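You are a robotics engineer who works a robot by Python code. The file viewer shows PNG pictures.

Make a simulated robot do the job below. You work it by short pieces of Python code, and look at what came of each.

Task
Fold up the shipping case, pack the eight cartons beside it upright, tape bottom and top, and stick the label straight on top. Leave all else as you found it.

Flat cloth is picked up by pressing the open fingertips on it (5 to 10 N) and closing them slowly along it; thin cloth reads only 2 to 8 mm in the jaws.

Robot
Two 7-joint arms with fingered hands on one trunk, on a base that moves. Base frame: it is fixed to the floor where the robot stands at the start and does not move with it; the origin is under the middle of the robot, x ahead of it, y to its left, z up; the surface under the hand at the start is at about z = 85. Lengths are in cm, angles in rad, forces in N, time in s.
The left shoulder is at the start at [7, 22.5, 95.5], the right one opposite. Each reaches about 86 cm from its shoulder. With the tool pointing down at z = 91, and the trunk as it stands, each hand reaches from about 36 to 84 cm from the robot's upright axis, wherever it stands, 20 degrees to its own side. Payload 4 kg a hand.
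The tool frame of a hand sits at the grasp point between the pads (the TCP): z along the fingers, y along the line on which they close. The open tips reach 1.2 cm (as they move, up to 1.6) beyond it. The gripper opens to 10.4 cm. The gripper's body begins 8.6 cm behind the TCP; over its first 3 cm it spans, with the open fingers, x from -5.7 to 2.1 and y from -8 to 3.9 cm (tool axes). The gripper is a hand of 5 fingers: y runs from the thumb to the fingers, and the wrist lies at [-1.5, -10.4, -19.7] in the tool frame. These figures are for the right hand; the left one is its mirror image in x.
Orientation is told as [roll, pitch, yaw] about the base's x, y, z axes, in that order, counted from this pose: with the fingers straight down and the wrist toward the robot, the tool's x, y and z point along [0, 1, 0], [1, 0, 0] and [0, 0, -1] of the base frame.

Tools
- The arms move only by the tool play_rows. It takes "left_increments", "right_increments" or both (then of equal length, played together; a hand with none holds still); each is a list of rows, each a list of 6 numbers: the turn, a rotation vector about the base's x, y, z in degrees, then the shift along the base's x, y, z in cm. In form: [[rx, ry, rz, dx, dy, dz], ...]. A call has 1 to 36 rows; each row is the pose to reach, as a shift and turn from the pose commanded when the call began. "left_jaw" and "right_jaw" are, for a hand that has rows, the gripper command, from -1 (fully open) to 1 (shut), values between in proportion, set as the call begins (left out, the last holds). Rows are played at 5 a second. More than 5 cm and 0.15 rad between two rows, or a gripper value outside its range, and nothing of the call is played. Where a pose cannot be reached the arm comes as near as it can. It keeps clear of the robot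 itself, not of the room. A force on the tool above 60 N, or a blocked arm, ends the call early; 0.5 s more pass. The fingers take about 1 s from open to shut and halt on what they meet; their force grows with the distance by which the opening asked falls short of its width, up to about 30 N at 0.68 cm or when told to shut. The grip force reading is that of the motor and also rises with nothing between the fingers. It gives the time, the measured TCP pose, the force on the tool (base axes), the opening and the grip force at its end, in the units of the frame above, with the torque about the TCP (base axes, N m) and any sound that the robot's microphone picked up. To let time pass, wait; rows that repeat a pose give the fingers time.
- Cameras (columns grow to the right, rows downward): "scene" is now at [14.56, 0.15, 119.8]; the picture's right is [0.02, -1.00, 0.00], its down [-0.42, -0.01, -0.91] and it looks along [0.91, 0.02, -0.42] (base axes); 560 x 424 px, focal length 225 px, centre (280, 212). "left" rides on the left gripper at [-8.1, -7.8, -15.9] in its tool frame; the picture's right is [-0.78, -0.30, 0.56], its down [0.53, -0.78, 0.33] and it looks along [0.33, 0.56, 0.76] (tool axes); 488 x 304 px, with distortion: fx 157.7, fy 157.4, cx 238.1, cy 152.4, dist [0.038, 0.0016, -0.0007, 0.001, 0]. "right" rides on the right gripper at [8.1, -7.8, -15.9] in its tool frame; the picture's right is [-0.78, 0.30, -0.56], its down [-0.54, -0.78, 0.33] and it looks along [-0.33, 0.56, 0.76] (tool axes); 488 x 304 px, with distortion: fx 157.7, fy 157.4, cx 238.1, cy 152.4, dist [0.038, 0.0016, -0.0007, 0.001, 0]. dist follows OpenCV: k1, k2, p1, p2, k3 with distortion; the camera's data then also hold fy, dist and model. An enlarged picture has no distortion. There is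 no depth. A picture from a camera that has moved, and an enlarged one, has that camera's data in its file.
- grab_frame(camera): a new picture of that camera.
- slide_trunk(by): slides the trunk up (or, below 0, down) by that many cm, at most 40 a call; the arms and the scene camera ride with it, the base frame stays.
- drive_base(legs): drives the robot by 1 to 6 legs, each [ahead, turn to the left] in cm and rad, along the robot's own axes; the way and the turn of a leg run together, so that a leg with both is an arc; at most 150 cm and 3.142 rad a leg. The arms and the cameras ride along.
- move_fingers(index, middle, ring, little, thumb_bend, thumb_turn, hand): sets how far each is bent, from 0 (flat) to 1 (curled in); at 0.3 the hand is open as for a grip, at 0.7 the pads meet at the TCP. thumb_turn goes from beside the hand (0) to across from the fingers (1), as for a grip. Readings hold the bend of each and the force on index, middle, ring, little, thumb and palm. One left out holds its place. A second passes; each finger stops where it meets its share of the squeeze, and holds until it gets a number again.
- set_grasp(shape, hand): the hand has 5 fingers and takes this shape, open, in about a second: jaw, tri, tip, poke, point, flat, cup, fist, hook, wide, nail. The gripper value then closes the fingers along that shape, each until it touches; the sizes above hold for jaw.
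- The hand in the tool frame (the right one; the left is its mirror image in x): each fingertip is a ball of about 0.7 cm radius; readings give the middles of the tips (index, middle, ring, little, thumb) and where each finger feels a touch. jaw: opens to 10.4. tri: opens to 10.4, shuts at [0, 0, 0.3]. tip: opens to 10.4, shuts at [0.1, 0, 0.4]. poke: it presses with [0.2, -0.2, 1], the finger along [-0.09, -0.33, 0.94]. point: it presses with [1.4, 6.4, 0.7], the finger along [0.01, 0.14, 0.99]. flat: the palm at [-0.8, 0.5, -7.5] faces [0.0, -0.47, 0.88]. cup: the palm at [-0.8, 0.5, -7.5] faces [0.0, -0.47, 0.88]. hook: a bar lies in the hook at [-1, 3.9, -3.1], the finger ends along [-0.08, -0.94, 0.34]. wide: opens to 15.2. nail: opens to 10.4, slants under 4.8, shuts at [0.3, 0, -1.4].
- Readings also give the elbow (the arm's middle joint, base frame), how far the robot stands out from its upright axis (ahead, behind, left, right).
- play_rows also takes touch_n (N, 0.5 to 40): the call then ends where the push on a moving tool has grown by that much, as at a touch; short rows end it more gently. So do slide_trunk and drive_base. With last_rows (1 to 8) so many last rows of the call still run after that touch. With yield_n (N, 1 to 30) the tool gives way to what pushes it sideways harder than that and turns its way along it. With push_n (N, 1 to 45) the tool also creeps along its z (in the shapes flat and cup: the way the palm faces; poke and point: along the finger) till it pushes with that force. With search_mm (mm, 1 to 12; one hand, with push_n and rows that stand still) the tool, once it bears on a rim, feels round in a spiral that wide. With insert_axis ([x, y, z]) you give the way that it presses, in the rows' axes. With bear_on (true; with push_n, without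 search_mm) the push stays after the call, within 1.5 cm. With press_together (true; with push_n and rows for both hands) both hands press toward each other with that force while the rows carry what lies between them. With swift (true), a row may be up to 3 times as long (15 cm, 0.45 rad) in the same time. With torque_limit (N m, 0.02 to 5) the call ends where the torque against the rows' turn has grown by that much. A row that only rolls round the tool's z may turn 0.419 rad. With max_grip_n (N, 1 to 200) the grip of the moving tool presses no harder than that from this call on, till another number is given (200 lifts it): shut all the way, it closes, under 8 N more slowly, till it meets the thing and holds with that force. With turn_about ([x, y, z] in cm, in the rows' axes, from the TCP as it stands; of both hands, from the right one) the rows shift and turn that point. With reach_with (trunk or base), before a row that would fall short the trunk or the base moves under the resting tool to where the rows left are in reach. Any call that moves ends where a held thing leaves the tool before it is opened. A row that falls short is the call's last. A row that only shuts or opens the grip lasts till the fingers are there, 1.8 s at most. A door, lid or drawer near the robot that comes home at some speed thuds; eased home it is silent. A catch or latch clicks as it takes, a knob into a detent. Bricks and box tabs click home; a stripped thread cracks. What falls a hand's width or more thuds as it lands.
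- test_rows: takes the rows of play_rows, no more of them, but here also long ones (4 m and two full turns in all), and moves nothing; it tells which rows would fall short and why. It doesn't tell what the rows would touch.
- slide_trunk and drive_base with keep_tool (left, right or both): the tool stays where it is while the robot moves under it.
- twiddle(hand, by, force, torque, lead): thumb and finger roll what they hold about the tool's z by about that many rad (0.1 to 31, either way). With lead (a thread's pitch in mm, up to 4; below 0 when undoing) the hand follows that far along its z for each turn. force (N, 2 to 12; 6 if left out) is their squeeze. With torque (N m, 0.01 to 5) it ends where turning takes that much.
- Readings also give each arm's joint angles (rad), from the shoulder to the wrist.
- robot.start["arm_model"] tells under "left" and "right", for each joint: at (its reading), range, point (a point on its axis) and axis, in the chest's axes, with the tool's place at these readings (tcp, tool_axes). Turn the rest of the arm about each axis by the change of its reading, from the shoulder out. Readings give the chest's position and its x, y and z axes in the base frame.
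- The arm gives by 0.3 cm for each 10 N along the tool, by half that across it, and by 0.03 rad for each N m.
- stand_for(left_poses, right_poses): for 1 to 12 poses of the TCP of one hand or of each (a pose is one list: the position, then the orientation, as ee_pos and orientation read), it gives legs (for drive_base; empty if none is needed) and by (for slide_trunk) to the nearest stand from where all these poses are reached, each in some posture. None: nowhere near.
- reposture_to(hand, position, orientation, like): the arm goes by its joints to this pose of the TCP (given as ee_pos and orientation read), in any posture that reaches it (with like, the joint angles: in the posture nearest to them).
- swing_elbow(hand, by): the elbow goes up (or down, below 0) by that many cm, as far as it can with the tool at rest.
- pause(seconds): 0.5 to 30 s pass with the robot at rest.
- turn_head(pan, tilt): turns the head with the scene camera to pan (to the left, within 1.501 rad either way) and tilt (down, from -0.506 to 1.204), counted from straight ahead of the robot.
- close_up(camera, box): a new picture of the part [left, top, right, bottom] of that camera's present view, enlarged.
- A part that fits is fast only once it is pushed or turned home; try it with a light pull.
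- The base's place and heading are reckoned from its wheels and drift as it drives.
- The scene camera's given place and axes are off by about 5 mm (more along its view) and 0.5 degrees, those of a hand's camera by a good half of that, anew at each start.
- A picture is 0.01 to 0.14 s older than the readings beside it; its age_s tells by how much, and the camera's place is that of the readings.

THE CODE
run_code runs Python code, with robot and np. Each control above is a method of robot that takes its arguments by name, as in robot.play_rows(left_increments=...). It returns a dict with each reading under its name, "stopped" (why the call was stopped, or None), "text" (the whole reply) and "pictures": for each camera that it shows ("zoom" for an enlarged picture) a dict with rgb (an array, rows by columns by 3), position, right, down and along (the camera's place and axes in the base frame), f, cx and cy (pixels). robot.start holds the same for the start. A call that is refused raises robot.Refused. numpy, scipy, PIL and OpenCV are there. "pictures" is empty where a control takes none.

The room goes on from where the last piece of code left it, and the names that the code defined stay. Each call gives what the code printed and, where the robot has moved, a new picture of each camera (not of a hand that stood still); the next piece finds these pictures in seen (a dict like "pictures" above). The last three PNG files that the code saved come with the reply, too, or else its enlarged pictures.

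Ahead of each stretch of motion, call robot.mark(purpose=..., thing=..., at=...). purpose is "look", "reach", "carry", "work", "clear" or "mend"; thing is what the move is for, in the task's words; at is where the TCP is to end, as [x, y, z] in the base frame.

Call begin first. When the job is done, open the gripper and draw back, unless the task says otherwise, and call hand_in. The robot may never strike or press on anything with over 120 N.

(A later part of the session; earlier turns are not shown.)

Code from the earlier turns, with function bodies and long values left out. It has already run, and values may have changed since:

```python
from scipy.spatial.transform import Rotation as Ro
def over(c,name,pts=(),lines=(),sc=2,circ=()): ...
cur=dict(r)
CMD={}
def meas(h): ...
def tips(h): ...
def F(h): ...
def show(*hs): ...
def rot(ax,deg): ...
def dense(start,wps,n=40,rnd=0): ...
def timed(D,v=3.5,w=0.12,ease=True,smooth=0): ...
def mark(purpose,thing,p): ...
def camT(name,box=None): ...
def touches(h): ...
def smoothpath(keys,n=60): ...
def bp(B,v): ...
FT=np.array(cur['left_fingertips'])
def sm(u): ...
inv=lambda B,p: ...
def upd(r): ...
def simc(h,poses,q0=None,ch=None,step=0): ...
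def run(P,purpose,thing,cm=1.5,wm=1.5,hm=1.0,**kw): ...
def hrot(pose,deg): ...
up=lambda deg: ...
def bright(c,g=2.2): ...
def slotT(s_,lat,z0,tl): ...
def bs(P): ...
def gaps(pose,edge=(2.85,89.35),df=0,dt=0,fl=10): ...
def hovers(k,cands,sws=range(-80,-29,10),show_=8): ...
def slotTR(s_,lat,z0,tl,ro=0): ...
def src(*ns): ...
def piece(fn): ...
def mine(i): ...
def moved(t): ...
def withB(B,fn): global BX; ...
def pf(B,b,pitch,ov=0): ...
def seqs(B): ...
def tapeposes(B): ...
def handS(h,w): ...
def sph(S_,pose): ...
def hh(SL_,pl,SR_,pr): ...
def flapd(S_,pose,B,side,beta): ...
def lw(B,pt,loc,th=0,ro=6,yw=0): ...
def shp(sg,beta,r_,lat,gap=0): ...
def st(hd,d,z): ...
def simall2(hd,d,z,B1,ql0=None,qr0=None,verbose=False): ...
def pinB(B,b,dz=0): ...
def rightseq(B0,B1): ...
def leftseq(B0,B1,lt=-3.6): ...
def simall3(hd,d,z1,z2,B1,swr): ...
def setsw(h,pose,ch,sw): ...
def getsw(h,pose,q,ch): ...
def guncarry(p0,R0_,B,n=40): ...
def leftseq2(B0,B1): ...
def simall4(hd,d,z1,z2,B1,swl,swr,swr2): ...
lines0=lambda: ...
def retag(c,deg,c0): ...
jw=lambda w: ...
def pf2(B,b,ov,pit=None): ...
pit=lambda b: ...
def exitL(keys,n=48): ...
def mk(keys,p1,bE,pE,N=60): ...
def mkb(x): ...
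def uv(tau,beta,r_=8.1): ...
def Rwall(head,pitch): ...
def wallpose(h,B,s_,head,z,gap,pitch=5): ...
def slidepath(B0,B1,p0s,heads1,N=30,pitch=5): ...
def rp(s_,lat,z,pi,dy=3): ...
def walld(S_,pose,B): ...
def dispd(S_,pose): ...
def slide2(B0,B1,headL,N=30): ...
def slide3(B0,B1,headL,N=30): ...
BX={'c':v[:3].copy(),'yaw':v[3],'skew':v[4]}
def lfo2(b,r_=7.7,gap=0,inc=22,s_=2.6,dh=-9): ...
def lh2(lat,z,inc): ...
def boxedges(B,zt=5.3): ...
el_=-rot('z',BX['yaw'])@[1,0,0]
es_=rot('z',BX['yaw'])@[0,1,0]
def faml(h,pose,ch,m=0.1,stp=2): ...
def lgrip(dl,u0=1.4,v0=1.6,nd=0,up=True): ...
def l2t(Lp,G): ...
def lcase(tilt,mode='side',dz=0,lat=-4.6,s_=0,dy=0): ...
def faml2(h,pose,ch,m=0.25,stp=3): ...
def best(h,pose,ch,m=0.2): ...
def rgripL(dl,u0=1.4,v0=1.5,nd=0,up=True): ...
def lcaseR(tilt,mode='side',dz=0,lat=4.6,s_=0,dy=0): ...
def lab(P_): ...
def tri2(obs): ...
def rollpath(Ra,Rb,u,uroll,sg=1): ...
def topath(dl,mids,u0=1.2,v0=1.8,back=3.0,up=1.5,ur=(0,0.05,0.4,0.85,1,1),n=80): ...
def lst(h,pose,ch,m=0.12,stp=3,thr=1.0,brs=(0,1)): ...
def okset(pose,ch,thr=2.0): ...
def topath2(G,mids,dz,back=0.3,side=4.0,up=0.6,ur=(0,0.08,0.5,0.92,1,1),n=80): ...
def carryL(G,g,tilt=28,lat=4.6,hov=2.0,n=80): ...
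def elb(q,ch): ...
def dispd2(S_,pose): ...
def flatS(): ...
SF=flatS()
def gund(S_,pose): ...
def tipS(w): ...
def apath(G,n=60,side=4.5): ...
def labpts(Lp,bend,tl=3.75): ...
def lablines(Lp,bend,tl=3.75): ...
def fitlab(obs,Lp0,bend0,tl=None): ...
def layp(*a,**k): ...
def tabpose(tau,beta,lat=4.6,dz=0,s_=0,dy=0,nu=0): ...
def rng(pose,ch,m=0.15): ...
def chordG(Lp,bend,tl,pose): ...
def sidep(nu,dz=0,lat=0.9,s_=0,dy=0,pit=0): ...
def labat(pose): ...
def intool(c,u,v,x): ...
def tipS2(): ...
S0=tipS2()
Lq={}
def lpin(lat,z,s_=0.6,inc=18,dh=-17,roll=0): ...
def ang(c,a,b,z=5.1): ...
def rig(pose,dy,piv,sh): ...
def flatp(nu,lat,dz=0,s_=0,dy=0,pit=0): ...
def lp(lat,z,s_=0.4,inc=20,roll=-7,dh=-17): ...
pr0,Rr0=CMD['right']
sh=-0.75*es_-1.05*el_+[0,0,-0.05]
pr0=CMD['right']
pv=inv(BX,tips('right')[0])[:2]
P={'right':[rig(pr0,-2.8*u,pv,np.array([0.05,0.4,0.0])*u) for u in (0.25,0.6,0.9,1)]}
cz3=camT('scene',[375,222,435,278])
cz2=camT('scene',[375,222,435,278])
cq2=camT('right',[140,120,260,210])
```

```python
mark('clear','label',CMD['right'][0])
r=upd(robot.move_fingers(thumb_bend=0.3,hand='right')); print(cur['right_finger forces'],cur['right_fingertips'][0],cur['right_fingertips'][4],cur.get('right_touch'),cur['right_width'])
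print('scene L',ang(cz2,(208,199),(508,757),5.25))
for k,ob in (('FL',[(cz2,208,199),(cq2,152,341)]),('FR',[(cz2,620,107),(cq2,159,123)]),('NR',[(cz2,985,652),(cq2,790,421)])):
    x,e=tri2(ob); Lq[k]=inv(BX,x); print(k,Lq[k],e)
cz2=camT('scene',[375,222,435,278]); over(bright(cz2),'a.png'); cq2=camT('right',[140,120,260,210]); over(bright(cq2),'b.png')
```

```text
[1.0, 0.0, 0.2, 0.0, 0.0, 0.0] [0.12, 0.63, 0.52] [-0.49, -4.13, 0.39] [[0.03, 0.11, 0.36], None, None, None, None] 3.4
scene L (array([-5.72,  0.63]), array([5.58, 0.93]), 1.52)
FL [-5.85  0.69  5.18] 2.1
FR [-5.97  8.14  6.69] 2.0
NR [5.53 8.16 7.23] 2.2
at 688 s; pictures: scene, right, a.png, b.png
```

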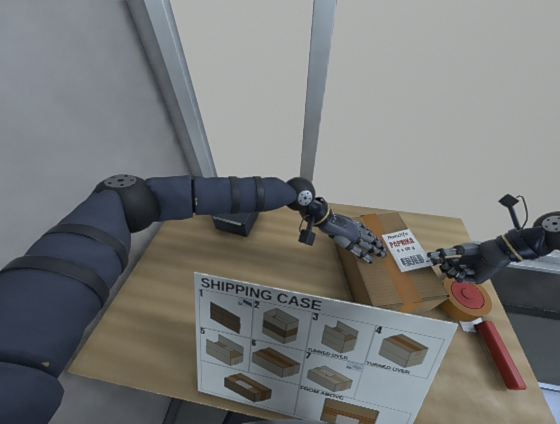

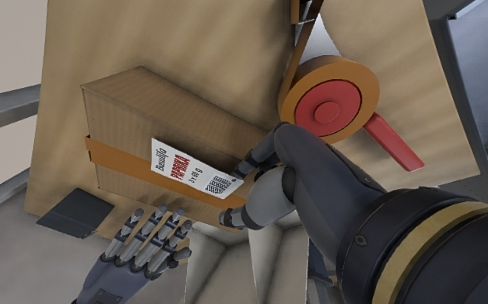

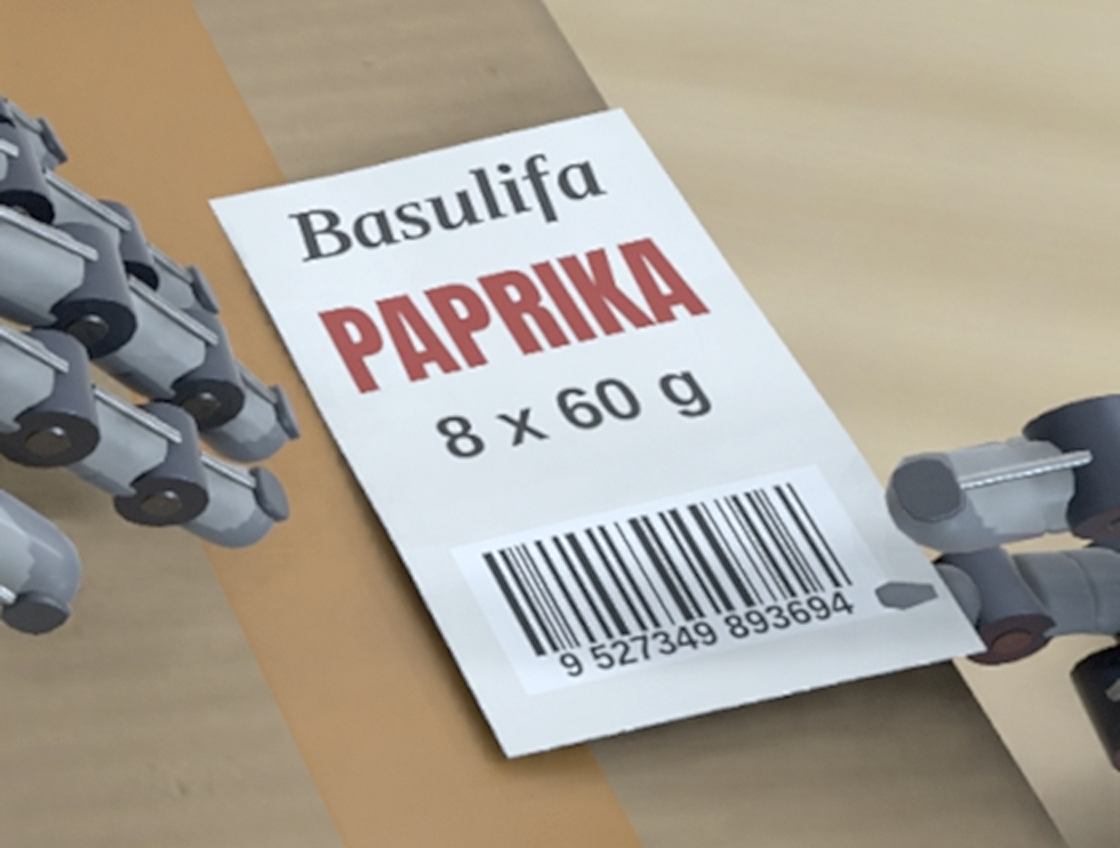

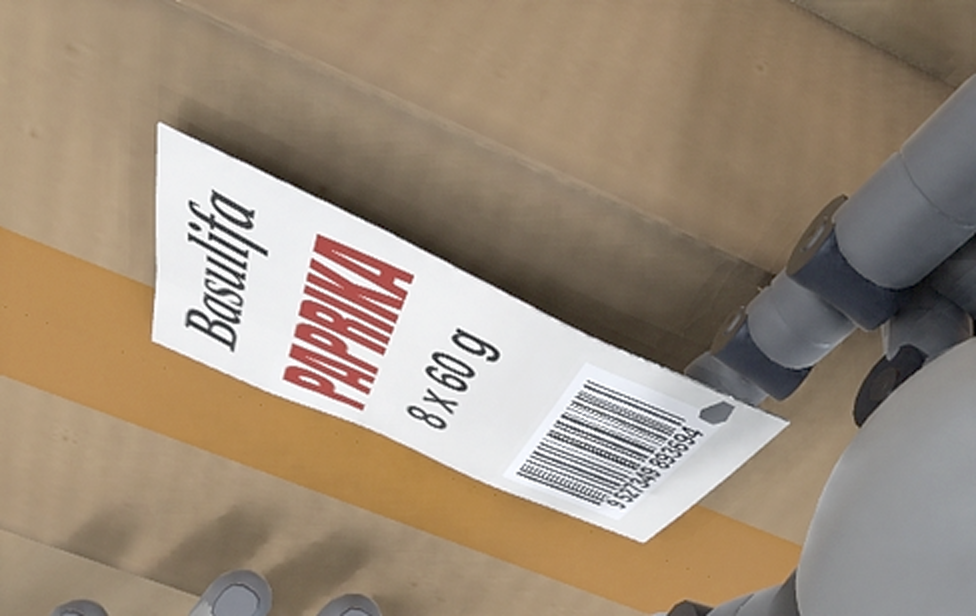

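```python
pr0,Rr0=CMD['right']
KL=smoothpath([(-2.4,7.7,0.4,22,-15),(0.3,7.6,2.6,22,-16),(1.8,7.0,3.9,22,-17),(1.95,6.1,4.0,22,-17),(1.95,5.2,4.0,22,-17),(1.95,4.3,4.0,22.5,-17)],60)
DL=[lp(lat,z,s_=s_,inc=i,dh=d,roll=-9) for lat,z,s_,i,d in KL]; DL[0]=CMD['left']
DR=[(pr0+(-0.15*el_+[0,0,-0.3])*sm(np.clip((i-28)/18,0,1)),Rr0) for i in range(60)]
Pq=timed({'left':DL[:30],'right':DR[:30]},v=1.6,w=0.06,ease=False); Pq2=timed({'left':DL[29:],'right':DR[29:]},v=0.5,w=0.06)
P={h:Pq[h]+Pq2[h] for h in Pq}; print(len(P['left']),[hh(SF,a,S0,b) for a,b in zip(P['left'],P['right'])],walld(S0,P['right'][-1],BX))
r=run(P,'work','label on top of the shipping case',cm=1.8); print([None if t is None else inv(BX,t).round(2).tolist() for t in touches('left')],cur.get('right_touch'))
cz2=camT('scene',[375,222,435,278]); over(bright(cz2),'a.png'); cq2=camT('right',[140,120,260,210]); over(bright(cq2),'b.png')
```

```text
10 [7.6, 6.0, 4.5, 3.6, 3.6, 3.6, 3.6, 3.7, 3.9, 4.0] 0.6
left 0.1 card/wall/hand/err (3.2, 17.8, 7.2, 0.0) q_end [ 1.31  0.02 -1.78  1.32  1.89 -0.68 -0.58] 
right 0.1 card/wall/hand/err (16.9, 2.4, 21.5, 0.0) q_end [ 1.52  1.49 -1.95  1.72  2.16 -1.04  1.57] 
l p [ 62.36 -26.16  92.49] err [ 0.19 -0.21  0.44] 1.3deg F [-0.08  0.11  6.  ] w 0.0 ff [0.0, 4.6, 1.2, 0.1, 0.0, 0.0] el [ 52.45  13.74 118.95] q [1.299, 0.028, -1.756, 1.321, 1.885, -0.684, -0.593]
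r p [ 65.5  -41.63  97.42] err [0.25 0.05 0.04] 0.3deg F [-0.25 -0.97 -0.5 ] w 5.06 ff [0.7, 0.0, 0.0, 0.1, 0.1, 0.0] el [ 38.92 -66.6  126.82] q [1.51, 1.48, -1.953, 1.707, 2.162, -1.031, 1.564]
[None, [3.83, 2.2, 4.84], [1.47, 1.84, 4.95], None, None] [[0.11, 0.11, 0.11], None, None, None, None]
at 690 s; pictures: scene, right, left, a.png, b.png
```

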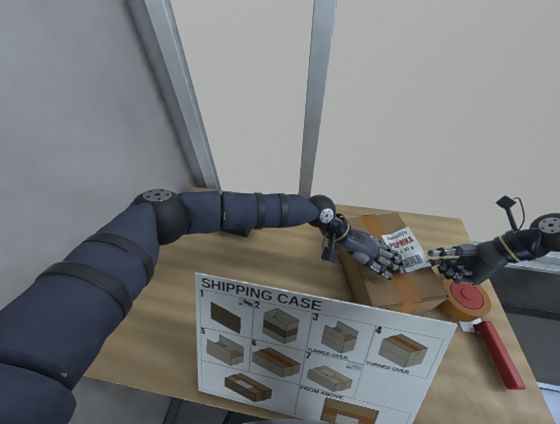

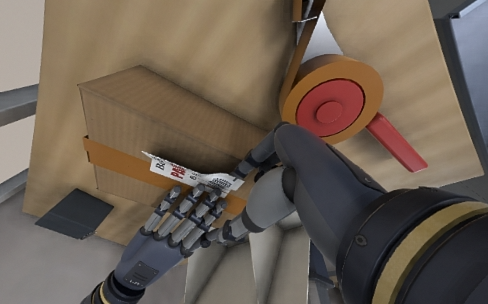

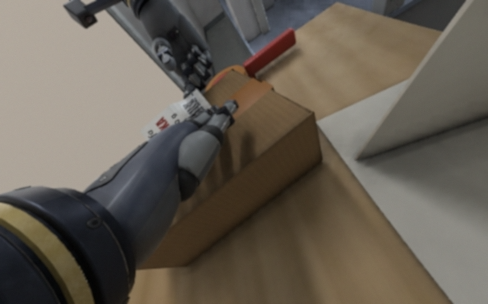

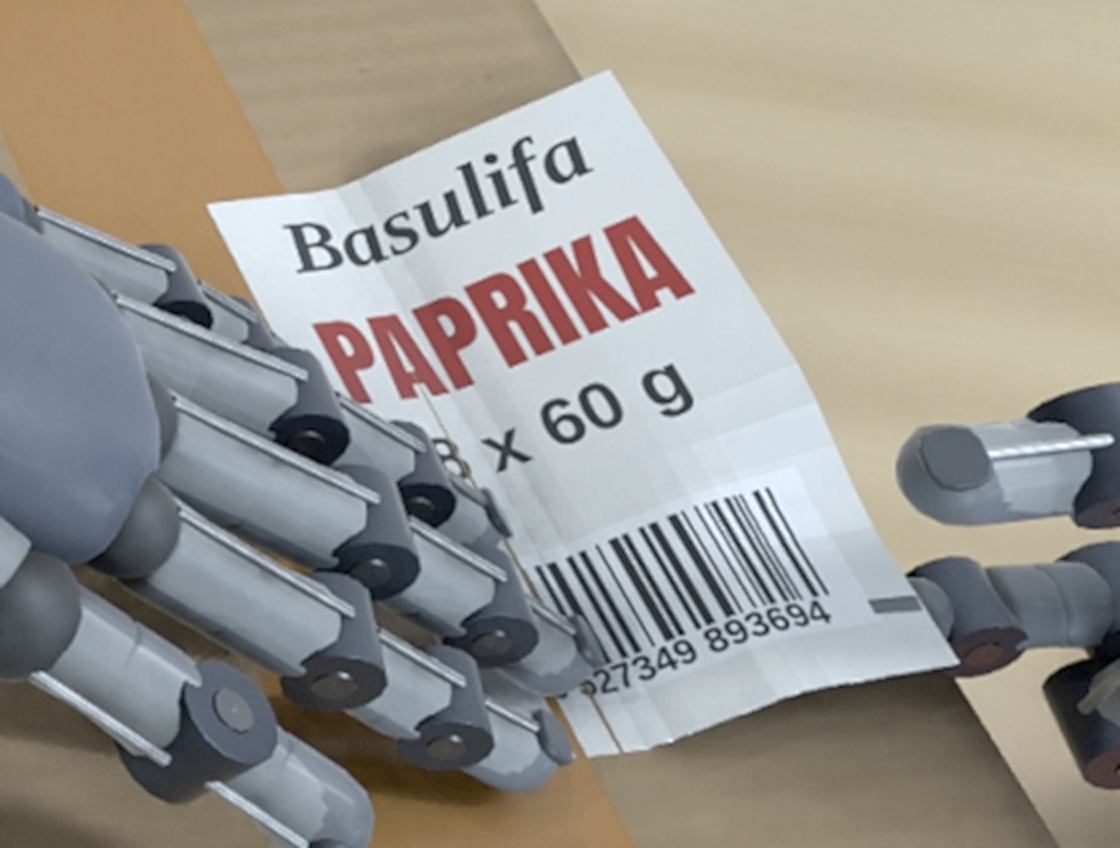

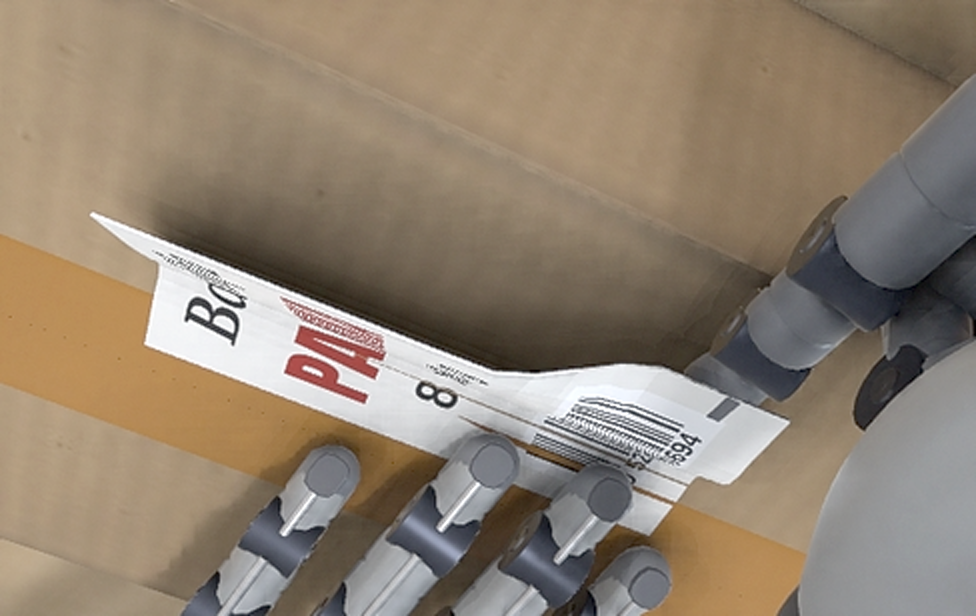

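```python
print('before',ang(cq2,(145,343),(648,535),5.12))
P={'left':[lp(1.95,z,s_=4.0,inc=i,roll=ro) for z,i,ro in ((4.05,23,-10),(3.75,23.5,-11),(3.5,24,-12),(3.45,24,-12))]}
r=run(P,'work','label on top of the shipping case',cm=1.8); T_=[inv(BX,t) for t in touches('left') if t is not None]; ff=[f for f in cur['left_finger forces'][:4] if f>0.3]; print(T_)
pc=np.average(np.array(T_)[:len(ff)],axis=0,weights=ff); ti=inv(BX,tips('right')[0]); d=(ti-pc)[:2]; d/=np.linalg.norm(d); print(pc,ti,d)
pr0,Rr0=CMD['right']; dv=d[0]*es_+d[1]*el_
P={'right':[(pr0+dv*a,Rr0) for a in (0.2,0.45,0.75,1.05,1.35,1.6)]}
r=run(P,'clear','label',touch_n=9); show('left'); print(cur.get('right_touch'))
cz2=camT('scene',[375,222,435,278]); over(bright(cz2),'a.png'); cq2=camT('right',[140,120,260,210]); over(bright(cq2),'b.png')
```

```text
before (array([-5.95,  0.64]), array([5.53, 0.81]), 0.87)
left 0.1 card/wall/hand/err (2.7, 22.1, 7.8, 0.0) q_end [ 1.3   0.   -1.78  1.28  1.9  -0.72 -0.55] 
l p [ 62.12 -26.09  92.79] err [ 0.29 -0.15  1.21] 3.0deg F [-1.08  4.21 15.7 ] w 0.0 ff [0.1, 8.0, 7.4, 0.0, 0.0, 0.0] el [ 52.27  13.39 118.68] q [1.302, 0.021, -1.765, 1.306, 1.927, -0.688, -0.585]
[array([3.8 , 2.09, 5.11]), array([1.41, 1.8 , 5.14])]
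[2.65 1.95 5.13] [4.32 7.01 6.  ] [0.31 0.95]
right 0.1 card/wall/hand/err (17.0, 2.4, 21.6, 0.0) q_end [ 1.51  1.5  -1.95  1.68  2.18 -1.06  1.52] 
r p [ 65.17 -43.03  97.25] err [-0.05  0.25 -0.13] 0.3deg F [-0.27  4.9  -1.8 ] w 5.28 ff [0.3, 0.0, 0.1, 0.0, 0.0, 0.0] el [ 38.69 -66.78 126.88] q [1.503, 1.492, -1.946, 1.677, 2.18, -1.058, 1.524]
l p [ 62.05 -26.56  93.03] err [ 0.21 -0.62  1.45] 3.5deg F [ 0.45 -2.39 17.2 ] w 0.0 ff [0.0, 8.8, 8.2, 0.0, 0.1, 0.0] el [ 52.22  13.43 118.69] q [1.302, 0.019, -1.759, 1.306, 1.929, -0.686, -0.59]
[[0.06, 0.24, 0.52], None, None, None, None]
at 694 s; pictures: scene, right, left, a.png, b.png
```

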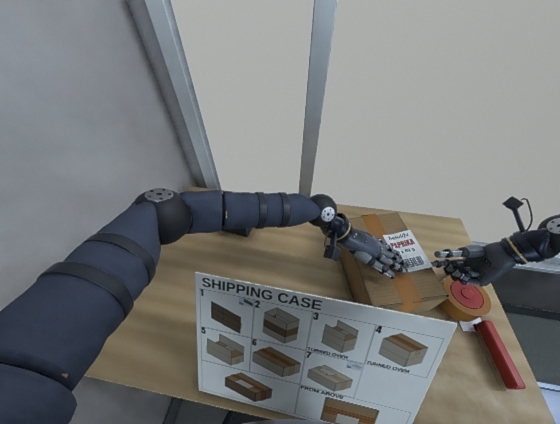

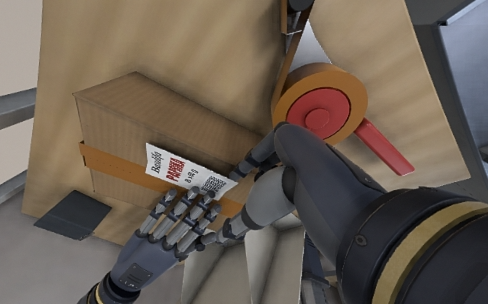

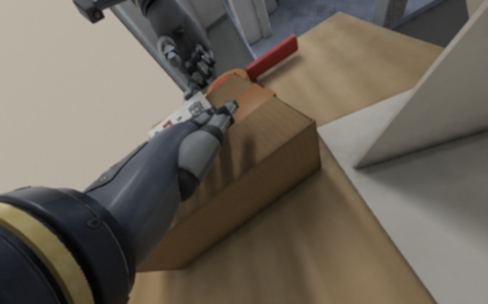

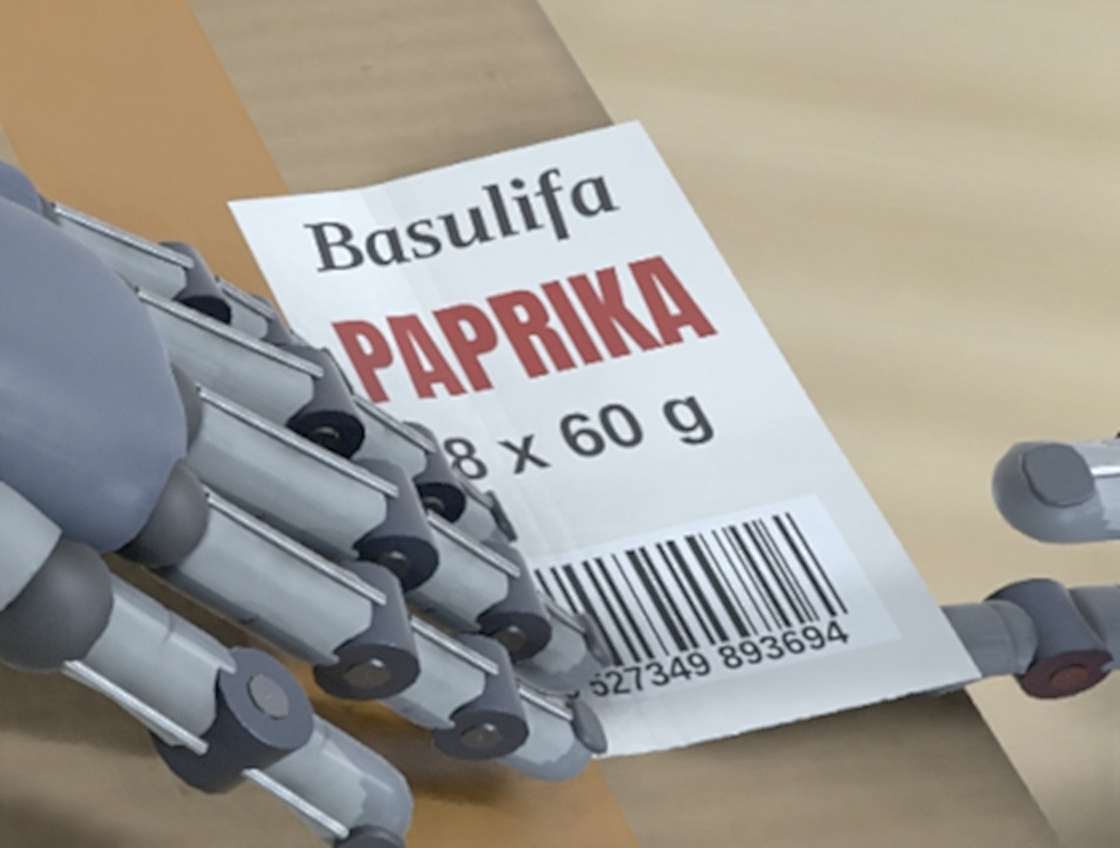

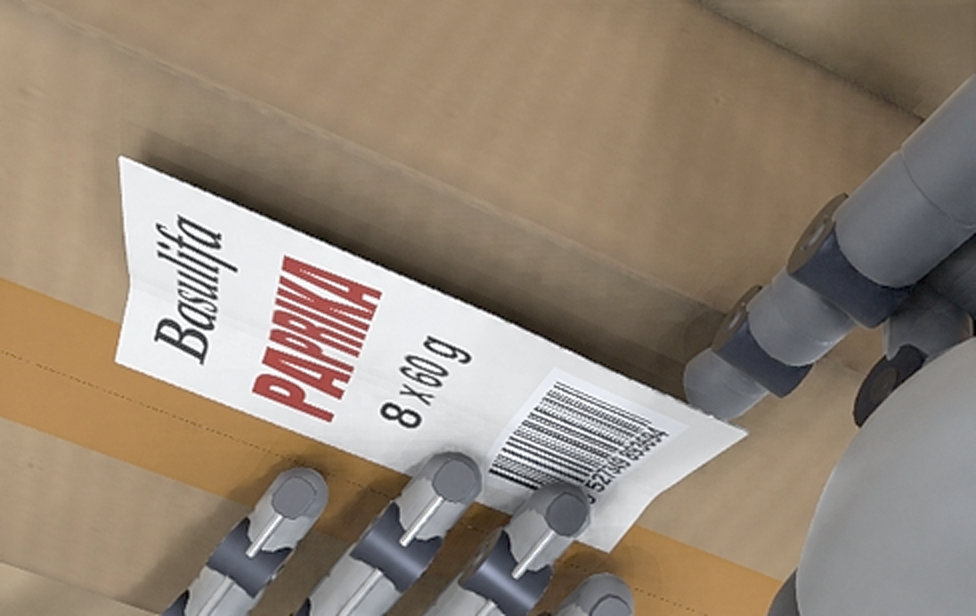

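```python
show()
print(inv(BX,tips('right')[0]), inv(BX,tips('right')[4]))
print([inv(BX,t).round(2) for t in tips('left')])
cz2=camT('scene',[375,222,435,278]); cq2=camT('right',[140,120,260,210])
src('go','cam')
```

```text
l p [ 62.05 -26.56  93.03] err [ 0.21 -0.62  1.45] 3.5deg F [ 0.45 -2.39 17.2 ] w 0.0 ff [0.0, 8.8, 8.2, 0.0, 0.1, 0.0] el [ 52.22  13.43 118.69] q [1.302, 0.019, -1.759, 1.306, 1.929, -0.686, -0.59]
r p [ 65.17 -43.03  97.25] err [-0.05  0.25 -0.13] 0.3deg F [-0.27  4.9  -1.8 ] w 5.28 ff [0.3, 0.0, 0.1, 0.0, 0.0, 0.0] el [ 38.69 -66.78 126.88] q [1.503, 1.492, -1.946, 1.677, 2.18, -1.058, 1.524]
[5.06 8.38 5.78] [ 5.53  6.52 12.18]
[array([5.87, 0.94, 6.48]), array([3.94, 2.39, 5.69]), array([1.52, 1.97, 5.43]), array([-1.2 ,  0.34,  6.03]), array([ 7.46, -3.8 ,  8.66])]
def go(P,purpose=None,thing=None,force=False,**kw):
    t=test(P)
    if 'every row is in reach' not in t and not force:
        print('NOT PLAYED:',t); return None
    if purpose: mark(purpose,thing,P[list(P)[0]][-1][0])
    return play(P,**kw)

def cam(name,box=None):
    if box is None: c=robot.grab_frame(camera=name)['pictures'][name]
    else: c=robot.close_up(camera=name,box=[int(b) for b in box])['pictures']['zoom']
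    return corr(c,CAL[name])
at 694 s; pictures: 1166_zoom.png, 1167_zoom.png
```

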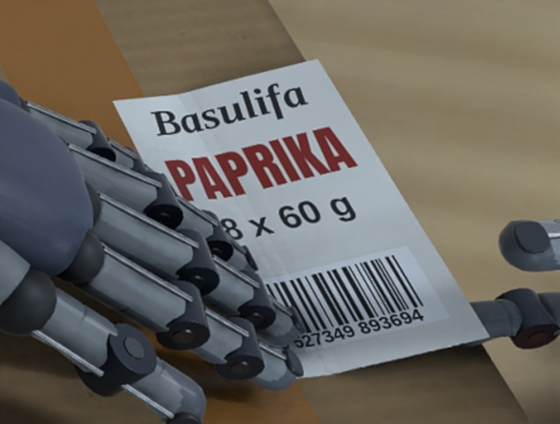

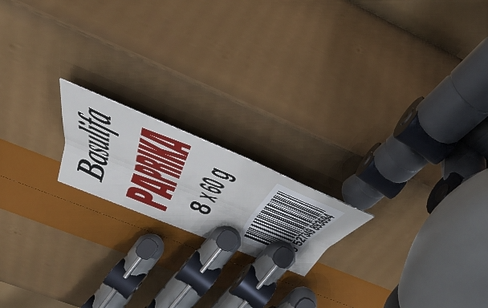

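```python
p0,R0=CMD['right']
P={'right':[(p0+dv*d+np.array([0,0,0.05*d]),R0) for d in (0.5,1.1,1.8,2.5,3.2,3.8)]}
r=run(P,'clear','label',touch_n=8)
show('left')
print(inv(BX,tips('right')[0]))
cz2=camT('scene',[375,222,435,278]); cq2=camT('right',[120,100,280,230])
```

```text
right 0.1 card/wall/hand/err (17.0, 2.1, 22.5, 0.0) q_end [ 1.5   1.53 -1.94  1.59  2.22 -1.14  1.42] 
r p [ 65.14 -47.09  97.56] err [ 0.01 -0.01 -0.01] 105.4deg F [-0.45  0.37 -0.7 ] w 5.1 ff [0.0, 0.0, 0.1, 0.1, 0.0, 0.0] el [ 37.44 -66.98 127.02] q [1.489, 1.524, -1.927, 1.583, 2.215, -1.134, 1.417]
l p [ 62.05 -26.59  93.04] err [ 0.22 -0.65  1.46] 105.2deg F [ 0.41 -1.98 16.1 ] w 0.0 ff [0.0, 7.9, 9.3, 0.0, 0.1, 0.1] el [ 52.22  13.43 118.69] q [1.302, 0.019, -1.761, 1.307, 1.927, -0.684, -0.588]
[ 5.94 11.83  6.74]
at 696 s; pictures: scene, right, 1170_zoom.png, 1171_zoom.png
```

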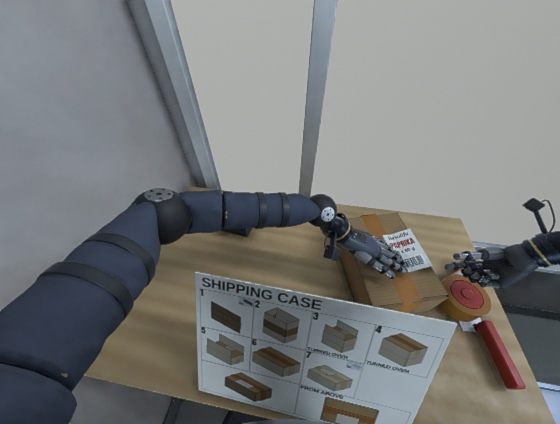

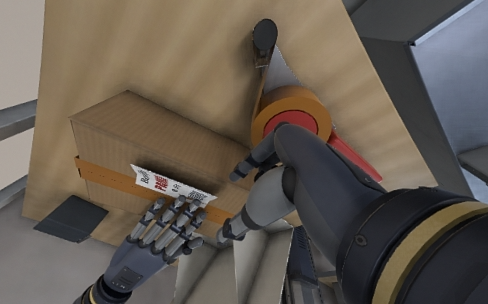

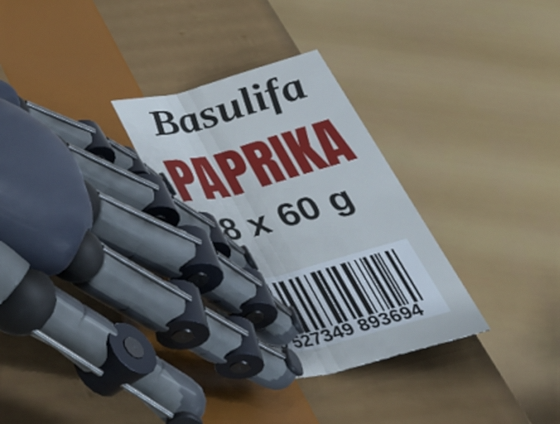

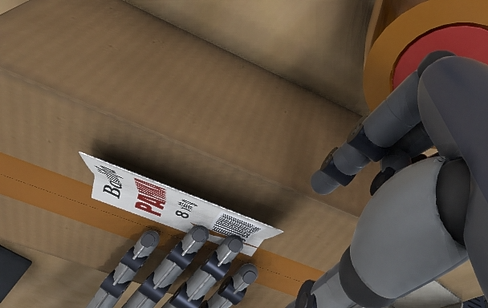

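```python
R0=np.array([[0,1,0],[1,0,0],[0,0,-1.]])
show()
print([inv(BX,t).round(2) for t in tips('right')])
print([inv(BX,t).round(2) for t in tips('left')])
cz2=camT('scene',[375,222,435,278]); cq2=camT('right',[120,140,240,220])
from PIL import Image
for n,c in (('a',cz2),('b',cq2)):
    im=Image.fromarray(c['rgb']); im.resize((im.width*2,im.height*2),Image.LANCZOS).save(f'lab_{n}.png')
```

```text
l p [ 62.05 -26.59  93.04] err [ 0.22 -0.65  1.46] 3.5deg F [ 0.41 -1.98 16.1 ] w 0.0 ff [0.0, 7.9, 9.3, 0.0, 0.1, 0.1] el [ 52.22  13.43 118.69] q [1.302, 0.019, -1.761, 1.307, 1.927, -0.684, -0.588]
r p [ 65.14 -47.09  97.56] err [ 0.01 -0.01 -0.01] 0.4deg F [-0.45  0.37 -0.7 ] w 5.1 ff [0.0, 0.0, 0.1, 0.1, 0.0, 0.0] el [ 37.44 -66.98 127.02] q [1.489, 1.524, -1.927, 1.583, 2.215, -1.134, 1.417]
[array([ 6.14, 12.29,  6.31]), array([ 8.38, 17.68,  9.23]), array([ 9.96, 17.89,  9.59]), array([11.17, 18.14,  9.9 ]), array([ 6.74, 10.38, 12.48])]
[array([5.87, 0.97, 6.49]), array([3.91, 2.3 , 5.61]), array([1.52, 2.  , 5.45]), array([-1.2 ,  0.36,  6.05]), array([ 7.46, -3.76,  8.67])]
at 696 s; pictures: lab_a.png, lab_b.png
```

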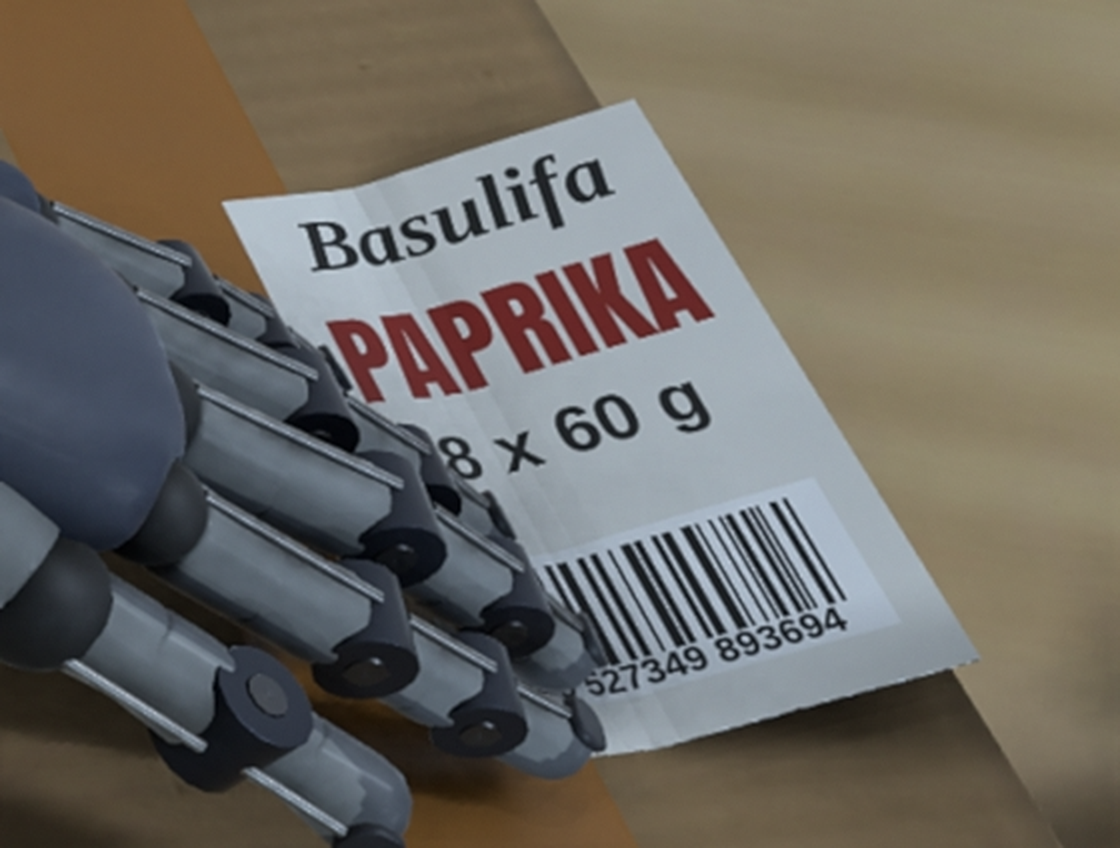

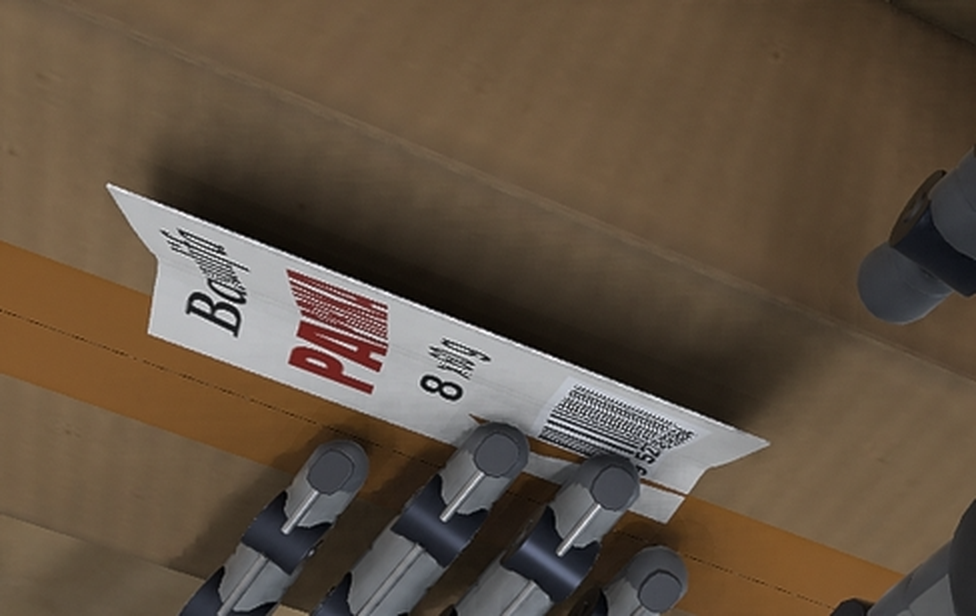

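```python
for n,a,b in (('FL',(224,202),(149,332)),('FR',(634,99),(107,185)),('NR',(979,660),(769,443)),('cF',(358,188),(158,260)),('cN',(672,745),(710,467))):
    x,e=tri2([(cz2,*a),(cq2,*b)]); print(n,inv(BX,x).round(2),e)
print(ang(cq2,(149,332),(667,522),5.15), ang(cq2,(158,260),(710,467),5.15), ang(cz2,(358,188),(672,745),5.15))
print('tape edge',ang(cz2,(185,0),(636,848)),'case edge',ang(cz2,(533,0),(1060,848)))
print('seam',ang(cq2,(0,311),(780,585)),'tape',ang(cq2,(0,241),(895,573)))
print(cur['text'][-900:])
```

```text
FL [-5.85  1.13  5.02] 1.1
FR [-5.83  8.26  7.11] 0.8
NR [5.61 8.23 7.06] 1.3
cF [-5.84  3.73  5.07] 1.4
cN [5.62 3.89 5.1 ] 1.4
(array([-5.83,  1.34]), array([5.48, 1.38]), 0.21) (array([-5.85,  3.82]), array([5.55, 3.95]), 0.64) (array([-5.73,  3.66]), array([5.67, 3.85]), 0.98)
tape edge (array([-10.48,   2.31]), array([7.3 , 2.41]), 0.31) case edge (array([-9.67,  9.08]), array([8.1 , 9.22]), 0.45)
seam (array([-8.75,  0.05]), array([8.64, 0.44]), 1.27) tape (array([-8.76,  2.45]), array([10.59,  2.58]), 0.4)
_pos: [71.46, -36.85, 97.56]
right_orientation: [0.024, 1.235, -1.3]
right_contact_force: [-0.5, 0.3, -0.7]
right_torque: [0.02, 0.03, 0.01]
right_width: 5.1
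right_grip_force: 0.0
right_shape: fingers
right_bend: [0.65, 1.0, 1.0, 1.0, 0.33, 1.0]
right_finger forces: [0.0, 0.0, 0.1, 0.1, 0.0, 0.0]
right_fingertips: [[0.13, 0.68, 0.47], [-0.98, -0.19, -5.9], [-2.48, -0.38, -6.51], [-3.62, -0.52, -7.07], [-0.79, -5.73, 0.09]]
right_joint angles: [1.489, 1.524, -1.927, 1.583, 2.215, -1.134, 1.417]
right_elbow: [47.03, -60.65, 127.02]
right joints allow a turn about the tool's z of: [1.396, -1.047]
trunk travel left (down, up): [-77.3, 16.7]
robot x, y, heading: [20.12, -11.16, 0.318]
stands out: [53.1, 27.0, 30.8, 62.0]
chest position: [19.7, -11.39, 127.83]
chest axes: [[0.9491, 0.315, 0.0014], [-0.315, 0.9491, -0.0005], [-0.0015, 0.0001, 1.0]]
head pan, tilt: [0.002, 0.848]
stops so far: 3
at 696 s; pictures: none, as the robot has not moved
```

```python
RR0=CMD['right'][1].copy(); IT=np.array([0.13,0.68,0.47])
SO=S0.copy(); SO[40:44,:3]=[[-0.79,-5.73,0.09],[-0.6,-5.9,-1.9],[-0.4,-5.7,-3.8],[-0.2,-5.1,-5.6]]
def rp(s,lat,z,pit=22,dy=0):
    Rm=rot('z',dy)@Ro.from_rotvec(es_*np.radians(pit)).as_matrix()@RR0
    return bp(BX,[s,lat,z])-Rm@IT,Rm
print(RR0[:,2],rp(0,7,6)[1][:,2])
LP=meas('left')
for pit in (12,20,28):
  for dy in (0,-10,10):
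    out=[]
    for s,lat in ((3.8,7.5),(0,7.5),(-3.8,7.5),(-3.8,5.1),(3.8,5.3)):
        ps=rp(s,lat,5.7,pit,dy); P=timed({'right':dense(CMD['right'],[ps],20)},2,0.08)
        q,o=simc('right',P['right'])
        out.append((o[1],o[3],hh(SF,LP,SO,ps),walld(SO[[i for i in range(len(SO)) if i not in (7,8,9)]],ps,BX)))
    print(pit,dy,out)
```

```text
[-0.09  0.94 -0.32] [-0.03  0.76 -0.65]
12 0 [(2.0, 0.0, 3.3, 0.6), (2.1, 0.0, 3.9, 0.6), (2.2, 0.0, 5.4, 0.6), (2.1, 0.0, 3.8, 0.2), (2.0, 0.0, 1.1, 0.2)]
12 -10 [(1.8, 0.0, 3.3, 0.6), (2.0, 0.0, 3.9, 0.6), (2.1, 0.0, 5.6, 0.6), (2.1, 0.0, 3.9, 0.2), (1.8, 0.0, 1.1, 0.2)]
12 10 [(2.1, 0.0, 3.2, 0.6), (2.2, 0.0, 3.9, 0.6), (2.2, 0.0, 5.4, 0.6), (2.2, 0.0, 3.8, 0.2), (2.0, 0.0, 1.1, 0.2)]
20 0 [(1.9, 0.0, 3.2, 0.7), (2.0, 0.0, 3.8, 0.7), (2.1, 0.0, 4.6, 0.7), (2.1, 0.0, 3.7, 0.7), (1.9, 0.0, 1.0, 0.7)]
20 -10 [(1.8, 0.0, 3.2, 0.7), (2.0, 0.0, 3.9, 0.7), (2.1, 0.0, 4.8, 0.7), (2.0, 0.0, 3.8, 0.7), (1.8, 0.0, 1.1, 0.7)]
20 10 [(2.0, 0.0, 3.2, 0.7), (2.1, 0.0, 3.8, 0.7), (2.2, 0.0, 4.5, 0.7), (2.1, 0.0, 3.5, 0.7), (2.0, 0.0, 1.0, 0.7)]
28 0 [(1.9, 0.0, 3.0, 0.9), (2.0, 0.0, 3.2, 0.9), (2.1, 0.0, 3.8, 0.9), (2.1, 0.0, 3.0, 0.9), (1.9, 0.0, 1.0, 0.9)]
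28 -10 [(1.8, 0.0, 3.1, 0.9), (2.0, 0.0, 3.5, 0.9), (2.0, 0.0, 4.1, 0.9), (2.0, 0.0, 3.4, 0.9), (1.8, 0.0, 1.0, 0.9)]
28 10 [(2.0, 0.0, 2.9, 0.9), (2.0, 0.0, 3.2, 0.9), (2.1, 0.0, 3.6, 0.9), (2.1, 0.0, 2.8, 0.9), (2.0, 0.0, 1.0, 0.9)]
at 696 s; pictures: none, as the robot has not moved
```

```python
i0=inv(BX,CMD['right'][0]+RR0@IT)
K=smoothpath([[*i0,0],[5.6,11.2,8.2,7],[4.5,8.7,8.9,15],[3.6,6.9,8.2,20],[3.5,6.8,7.5,20]],50)
P=timed({'right':[rp(*k) for k in K]},2.2,0.08)
r=run(P,'reach','label')
P={'right':[rp(3.5,la,z,20) for la,z in ((6.9,7.0),(7.1,6.55),(7.25,6.15),(7.33,5.85),(7.35,5.6),(7.35,5.35),(7.35,5.1),(7.35,4.85))]}
r=run(P,'work','label',touch_n=8)
show('left')
print(inv(BX,tips('right')[0]),[None if t is None else inv(BX,t).round(2) for t in touches('right')])
cz2=camT('scene',[375,222,435,278]); cq2=camT('right',[150,100,310,230])
```

```text
right 0.1 card/wall/hand/err (17.0, 1.7, 18.2, 0.0) q_end [ 1.58  1.47 -1.86  1.94  1.67 -1.12  2.03] 
r p [ 66.26 -40.81  98.95] err [ 0.28 -0.01  0.19] 0.5deg F [ 0.56 -0.29  0.5 ] w 5.1 ff [0.0, 0.0, 0.0, 0.1, 0.1, 0.0] el [ 39.34 -66.35 127.34] q [1.548, 1.473, -1.829, 1.934, 1.662, -1.122, 2.033]
right 0.1 card/wall/hand/err (16.9, 2.5, 18.2, 0.0) q_end [ 1.5   1.46 -1.86  1.9   1.65 -1.05  2.  ] 
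r p [ 66.52 -41.42  96.34] err [ 0.38 -0.1   0.23] 0.7deg F [ 1.   -2.07  4.5 ] w 4.23 ff [4.2, 0.0, 0.1, 0.1, 0.0, 0.0] el [ 39.7  -66.25 127.15] q [1.492, 1.457, -1.852, 1.892, 1.651, -1.049, 1.998]
l p [ 62.12 -26.34  92.9 ] err [ 0.29 -0.4   1.32] 3.6deg F [ 0.7  0.6 17.2] w 0.0 ff [0.0, 8.9, 8.5, 0.1, 0.0, 0.0] el [ 52.24  13.75 118.76] q [1.302, 0.023, -1.761, 1.309, 1.925, -0.682, -0.586]
[3.02 7.29 5.93] [array([2.63, 6.97, 5.13]), None, None, None, None]
at 700 s; pictures: scene, right, 1179_zoom.png, 1180_zoom.png
```

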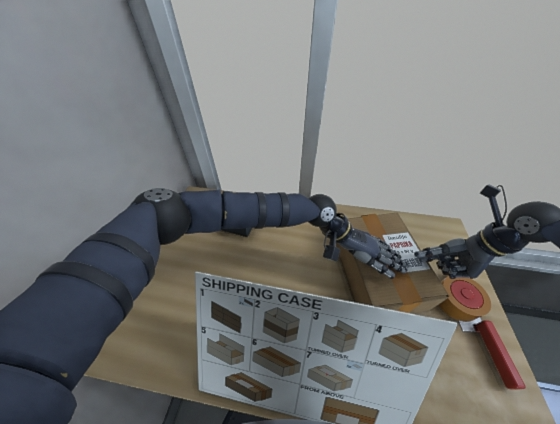

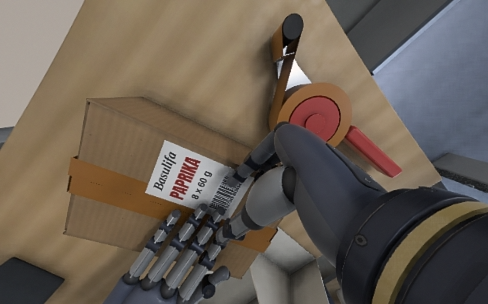

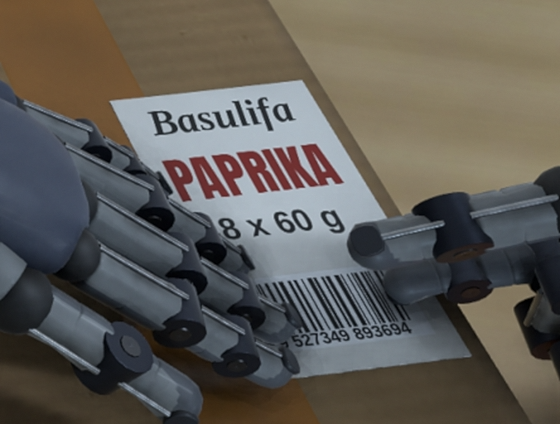

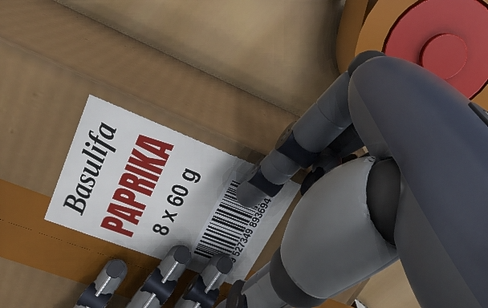

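```python
print(cur['text'][:300])
print('far edge',ang(cz2,(222,201),(604,160),5.15)); print('right edge',ang(cz2,(604,160),(942,713),5.15)); print('near',ang(cz2,(600,757),(942,713),5.15))
print('q far',ang(cq2,(89,438),(181,189),5.15))
for n,a,b in (('FL',(222,201),(89,438)),('FR',(604,160),(181,189))):
    x,e=tri2([(cz2,*a),(cq2,*b)]); print(n,inv(BX,x).round(2),e)
RP=meas('right')
for s_,lat in ((-1.3,2.5),(-1.3,5.0),(-1.3,7.6),(3.9,5.0),(3.9,7.6)):
  for dh in (-17,-8):
    ps=lp(lat,4.3,s_=s_,inc=24,roll=-12,dh=dh); P=timed({'left':dense(CMD['left'],[ps],20)},2,0.08)
    q,o=simc('left',P['left']); print(s_,lat,dh,o,hh(SF,ps,SO,RP),[inv(BX,ps[0]+ps[1]@t).round(1) for t in FT[:4]])
```

```text
time: 700.4
left_ee_pos: [65.38, -16.78, 92.9]
left_orientation: [-0.174, -0.123, -1.324]
left_contact_force: [0.6, 0.7, 17.2]
left_torque: [-1.58, -0.82, 0.07]
left_width: 0.0
left_grip_force: 0.1
left_shape: flat
left_bend: [0.0, 0.0, 0.0, 0.0, 0.32, 0.0]
left_finger forces: [0.0, 8.9, 8.5, 0.1, 0
far edge (array([-5.75,  0.98]), array([-5.81,  8.52]), 90.42)
right edge (array([-5.81,  8.52]), array([5.65, 8.58]), 0.28)
near (array([5.74, 2.54]), array([5.65, 8.58]), 90.81)
q far (array([-5.9 ,  0.81]), array([-5.91,  8.48]), 90.11)
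FL [-5.77  0.94  5.24] 2.3
FR [-5.85  8.52  5.16] 1.5
-1.3 2.5 -17 (1.7, 22.8, 8.8, 0.0) 4.9 [array([0.5, 0.9, 5.3]), array([-1.3,  2.5,  4.3]), array([-3.7,  2.1,  4.3]), array([-6.5,  0.2,  4.9])]
-1.3 2.5 -8 (3.3, 22.4, 9.0, 0.0) 4.7 [array([0.7, 1.2, 5.3]), array([-1.3,  2.5,  4.3]), array([-3.7,  1.7,  4.3]), array([-6.1, -0.6,  4.9])]
-1.3 5.0 -17 (0.9, 23.1, 8.7, 0.0) 3.1 [array([0.5, 3.4, 5.3]), array([-1.3,  5. ,  4.3]), array([-3.7,  4.6,  4.3]), array([-6.5,  2.7,  4.9])]
-1.3 5.0 -8 (2.5, 22.9, 8.4, 0.0) 2.7 [array([0.7, 3.7, 5.3]), array([-1.3,  5. ,  4.3]), array([-3.7,  4.2,  4.3]), array([-6.1,  1.9,  4.9])]
-1.3 7.6 -17 (0.6, 23.4, 8.8, 0.0) 1.3 [array([0.5, 6. , 5.3]), array([-1.3,  7.6,  4.3]), array([-3.7,  7.2,  4.3]), array([-6.5,  5.3,  4.9])]
-1.3 7.6 -8 (1.7, 23.2, 8.4, 0.0) 1.0 [array([0.7, 6.3, 5.3]), array([-1.3,  7.6,  4.3]), array([-3.7,  6.8,  4.3]), array([-6.1,  4.5,  4.9])]
3.9 5.0 -17 (1.9, 24.0, 8.3, 0.0) 1.1 [array([5.7, 3.4, 5.3]), array([3.9, 5. , 4.3]), array([1.5, 4.6, 4.3]), array([-1.3,  2.7,  4.9])]
3.9 5.0 -8 (3.4, 23.4, 6.0, 0.0) 1.1 [array([5.9, 3.7, 5.3]), array([3.9, 5. , 4.3]), array([1.5, 4.2, 4.3]), array([-0.9,  1.9,  4.9])]
3.9 7.6 -17 (1.2, 23.6, 8.2, 0.0) -0.1 [array([5.7, 6. , 5.3]), array([3.9, 7.6, 4.3]), array([1.5, 7.2, 4.3]), array([-1.3,  5.3,  4.9])]
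3.9 7.6 -8 (2.7, 23.3, 6.8, 0.0) -0.1 [array([5.9, 6.3, 5.3]), array([3.9, 7.6, 4.3]), array([1.5, 6.8, 4.3]), array([-0.9,  4.5,  4.9])]
at 700 s; pictures: none, as the robot has not moved
```

```python
def hop(a,b,zup=6.5,zp=3.5):
    # a,b=(s,lat,dh)
    a=np.array(a,float);b=np.array(b,float)
    keys=[(0,4.6),(0,5.7),(0.2,zup),(0.55,zup+0.15),(0.9,zup-0.1),(1,5.8),(1,5.0),(1,4.2),(1,zp),(1,zp),(1,zp)]
    out=[]
    for t,z in keys:
        s_,lat,dh=a+(b-a)*t; out.append(lp(lat,z,s_=s_,inc=24,roll=-12,dh=dh))
    return out
def rep():
    print([inv(BX,t).round(2) for t in tips('left')[1:3]],[None if t is None else inv(BX,t).round(2) for t in touches('left')],'R',F('right'),cur['right_finger forces'])
r=run({'left':hop((4.0,1.95,-17),(-0.9,2.4,-8))},'work','label'); rep()
cz2=camT('scene',[375,222,435,278]); cq2=camT('right',[150,130,310,260])
```

```text
left 0.1 card/wall/hand/err (3.4, 21.8, 7.4, 0.0) q_end [ 1.33  0.   -1.81  1.24  1.89 -0.64 -0.43] 
l p [ 65.21 -25.7   92.68] err [ 0.16 -0.26  1.05] 2.7deg F [-1.64  3.89 12.5 ] w 0.0 ff [0.0, 3.7, 7.9, 0.3, 0.0, 0.0] el [ 52.7   13.55 119.81] q [1.325, 0.024, -1.796, 1.269, 1.885, -0.609, -0.447]
[array([-0.93,  2.54,  5.51]), array([-3.19,  2.02,  5.5 ])] [None, array([-0.94,  2.74,  4.96]), array([-3.36,  1.86,  5.08]), None, None] R [-1.16 -0.33  1.9 ] [1.0, 0.0, 0.0, 0.0, 0.1, 0.0]
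at 703 s; pictures: scene, left, 1184_zoom.png, 1185_zoom.png
```

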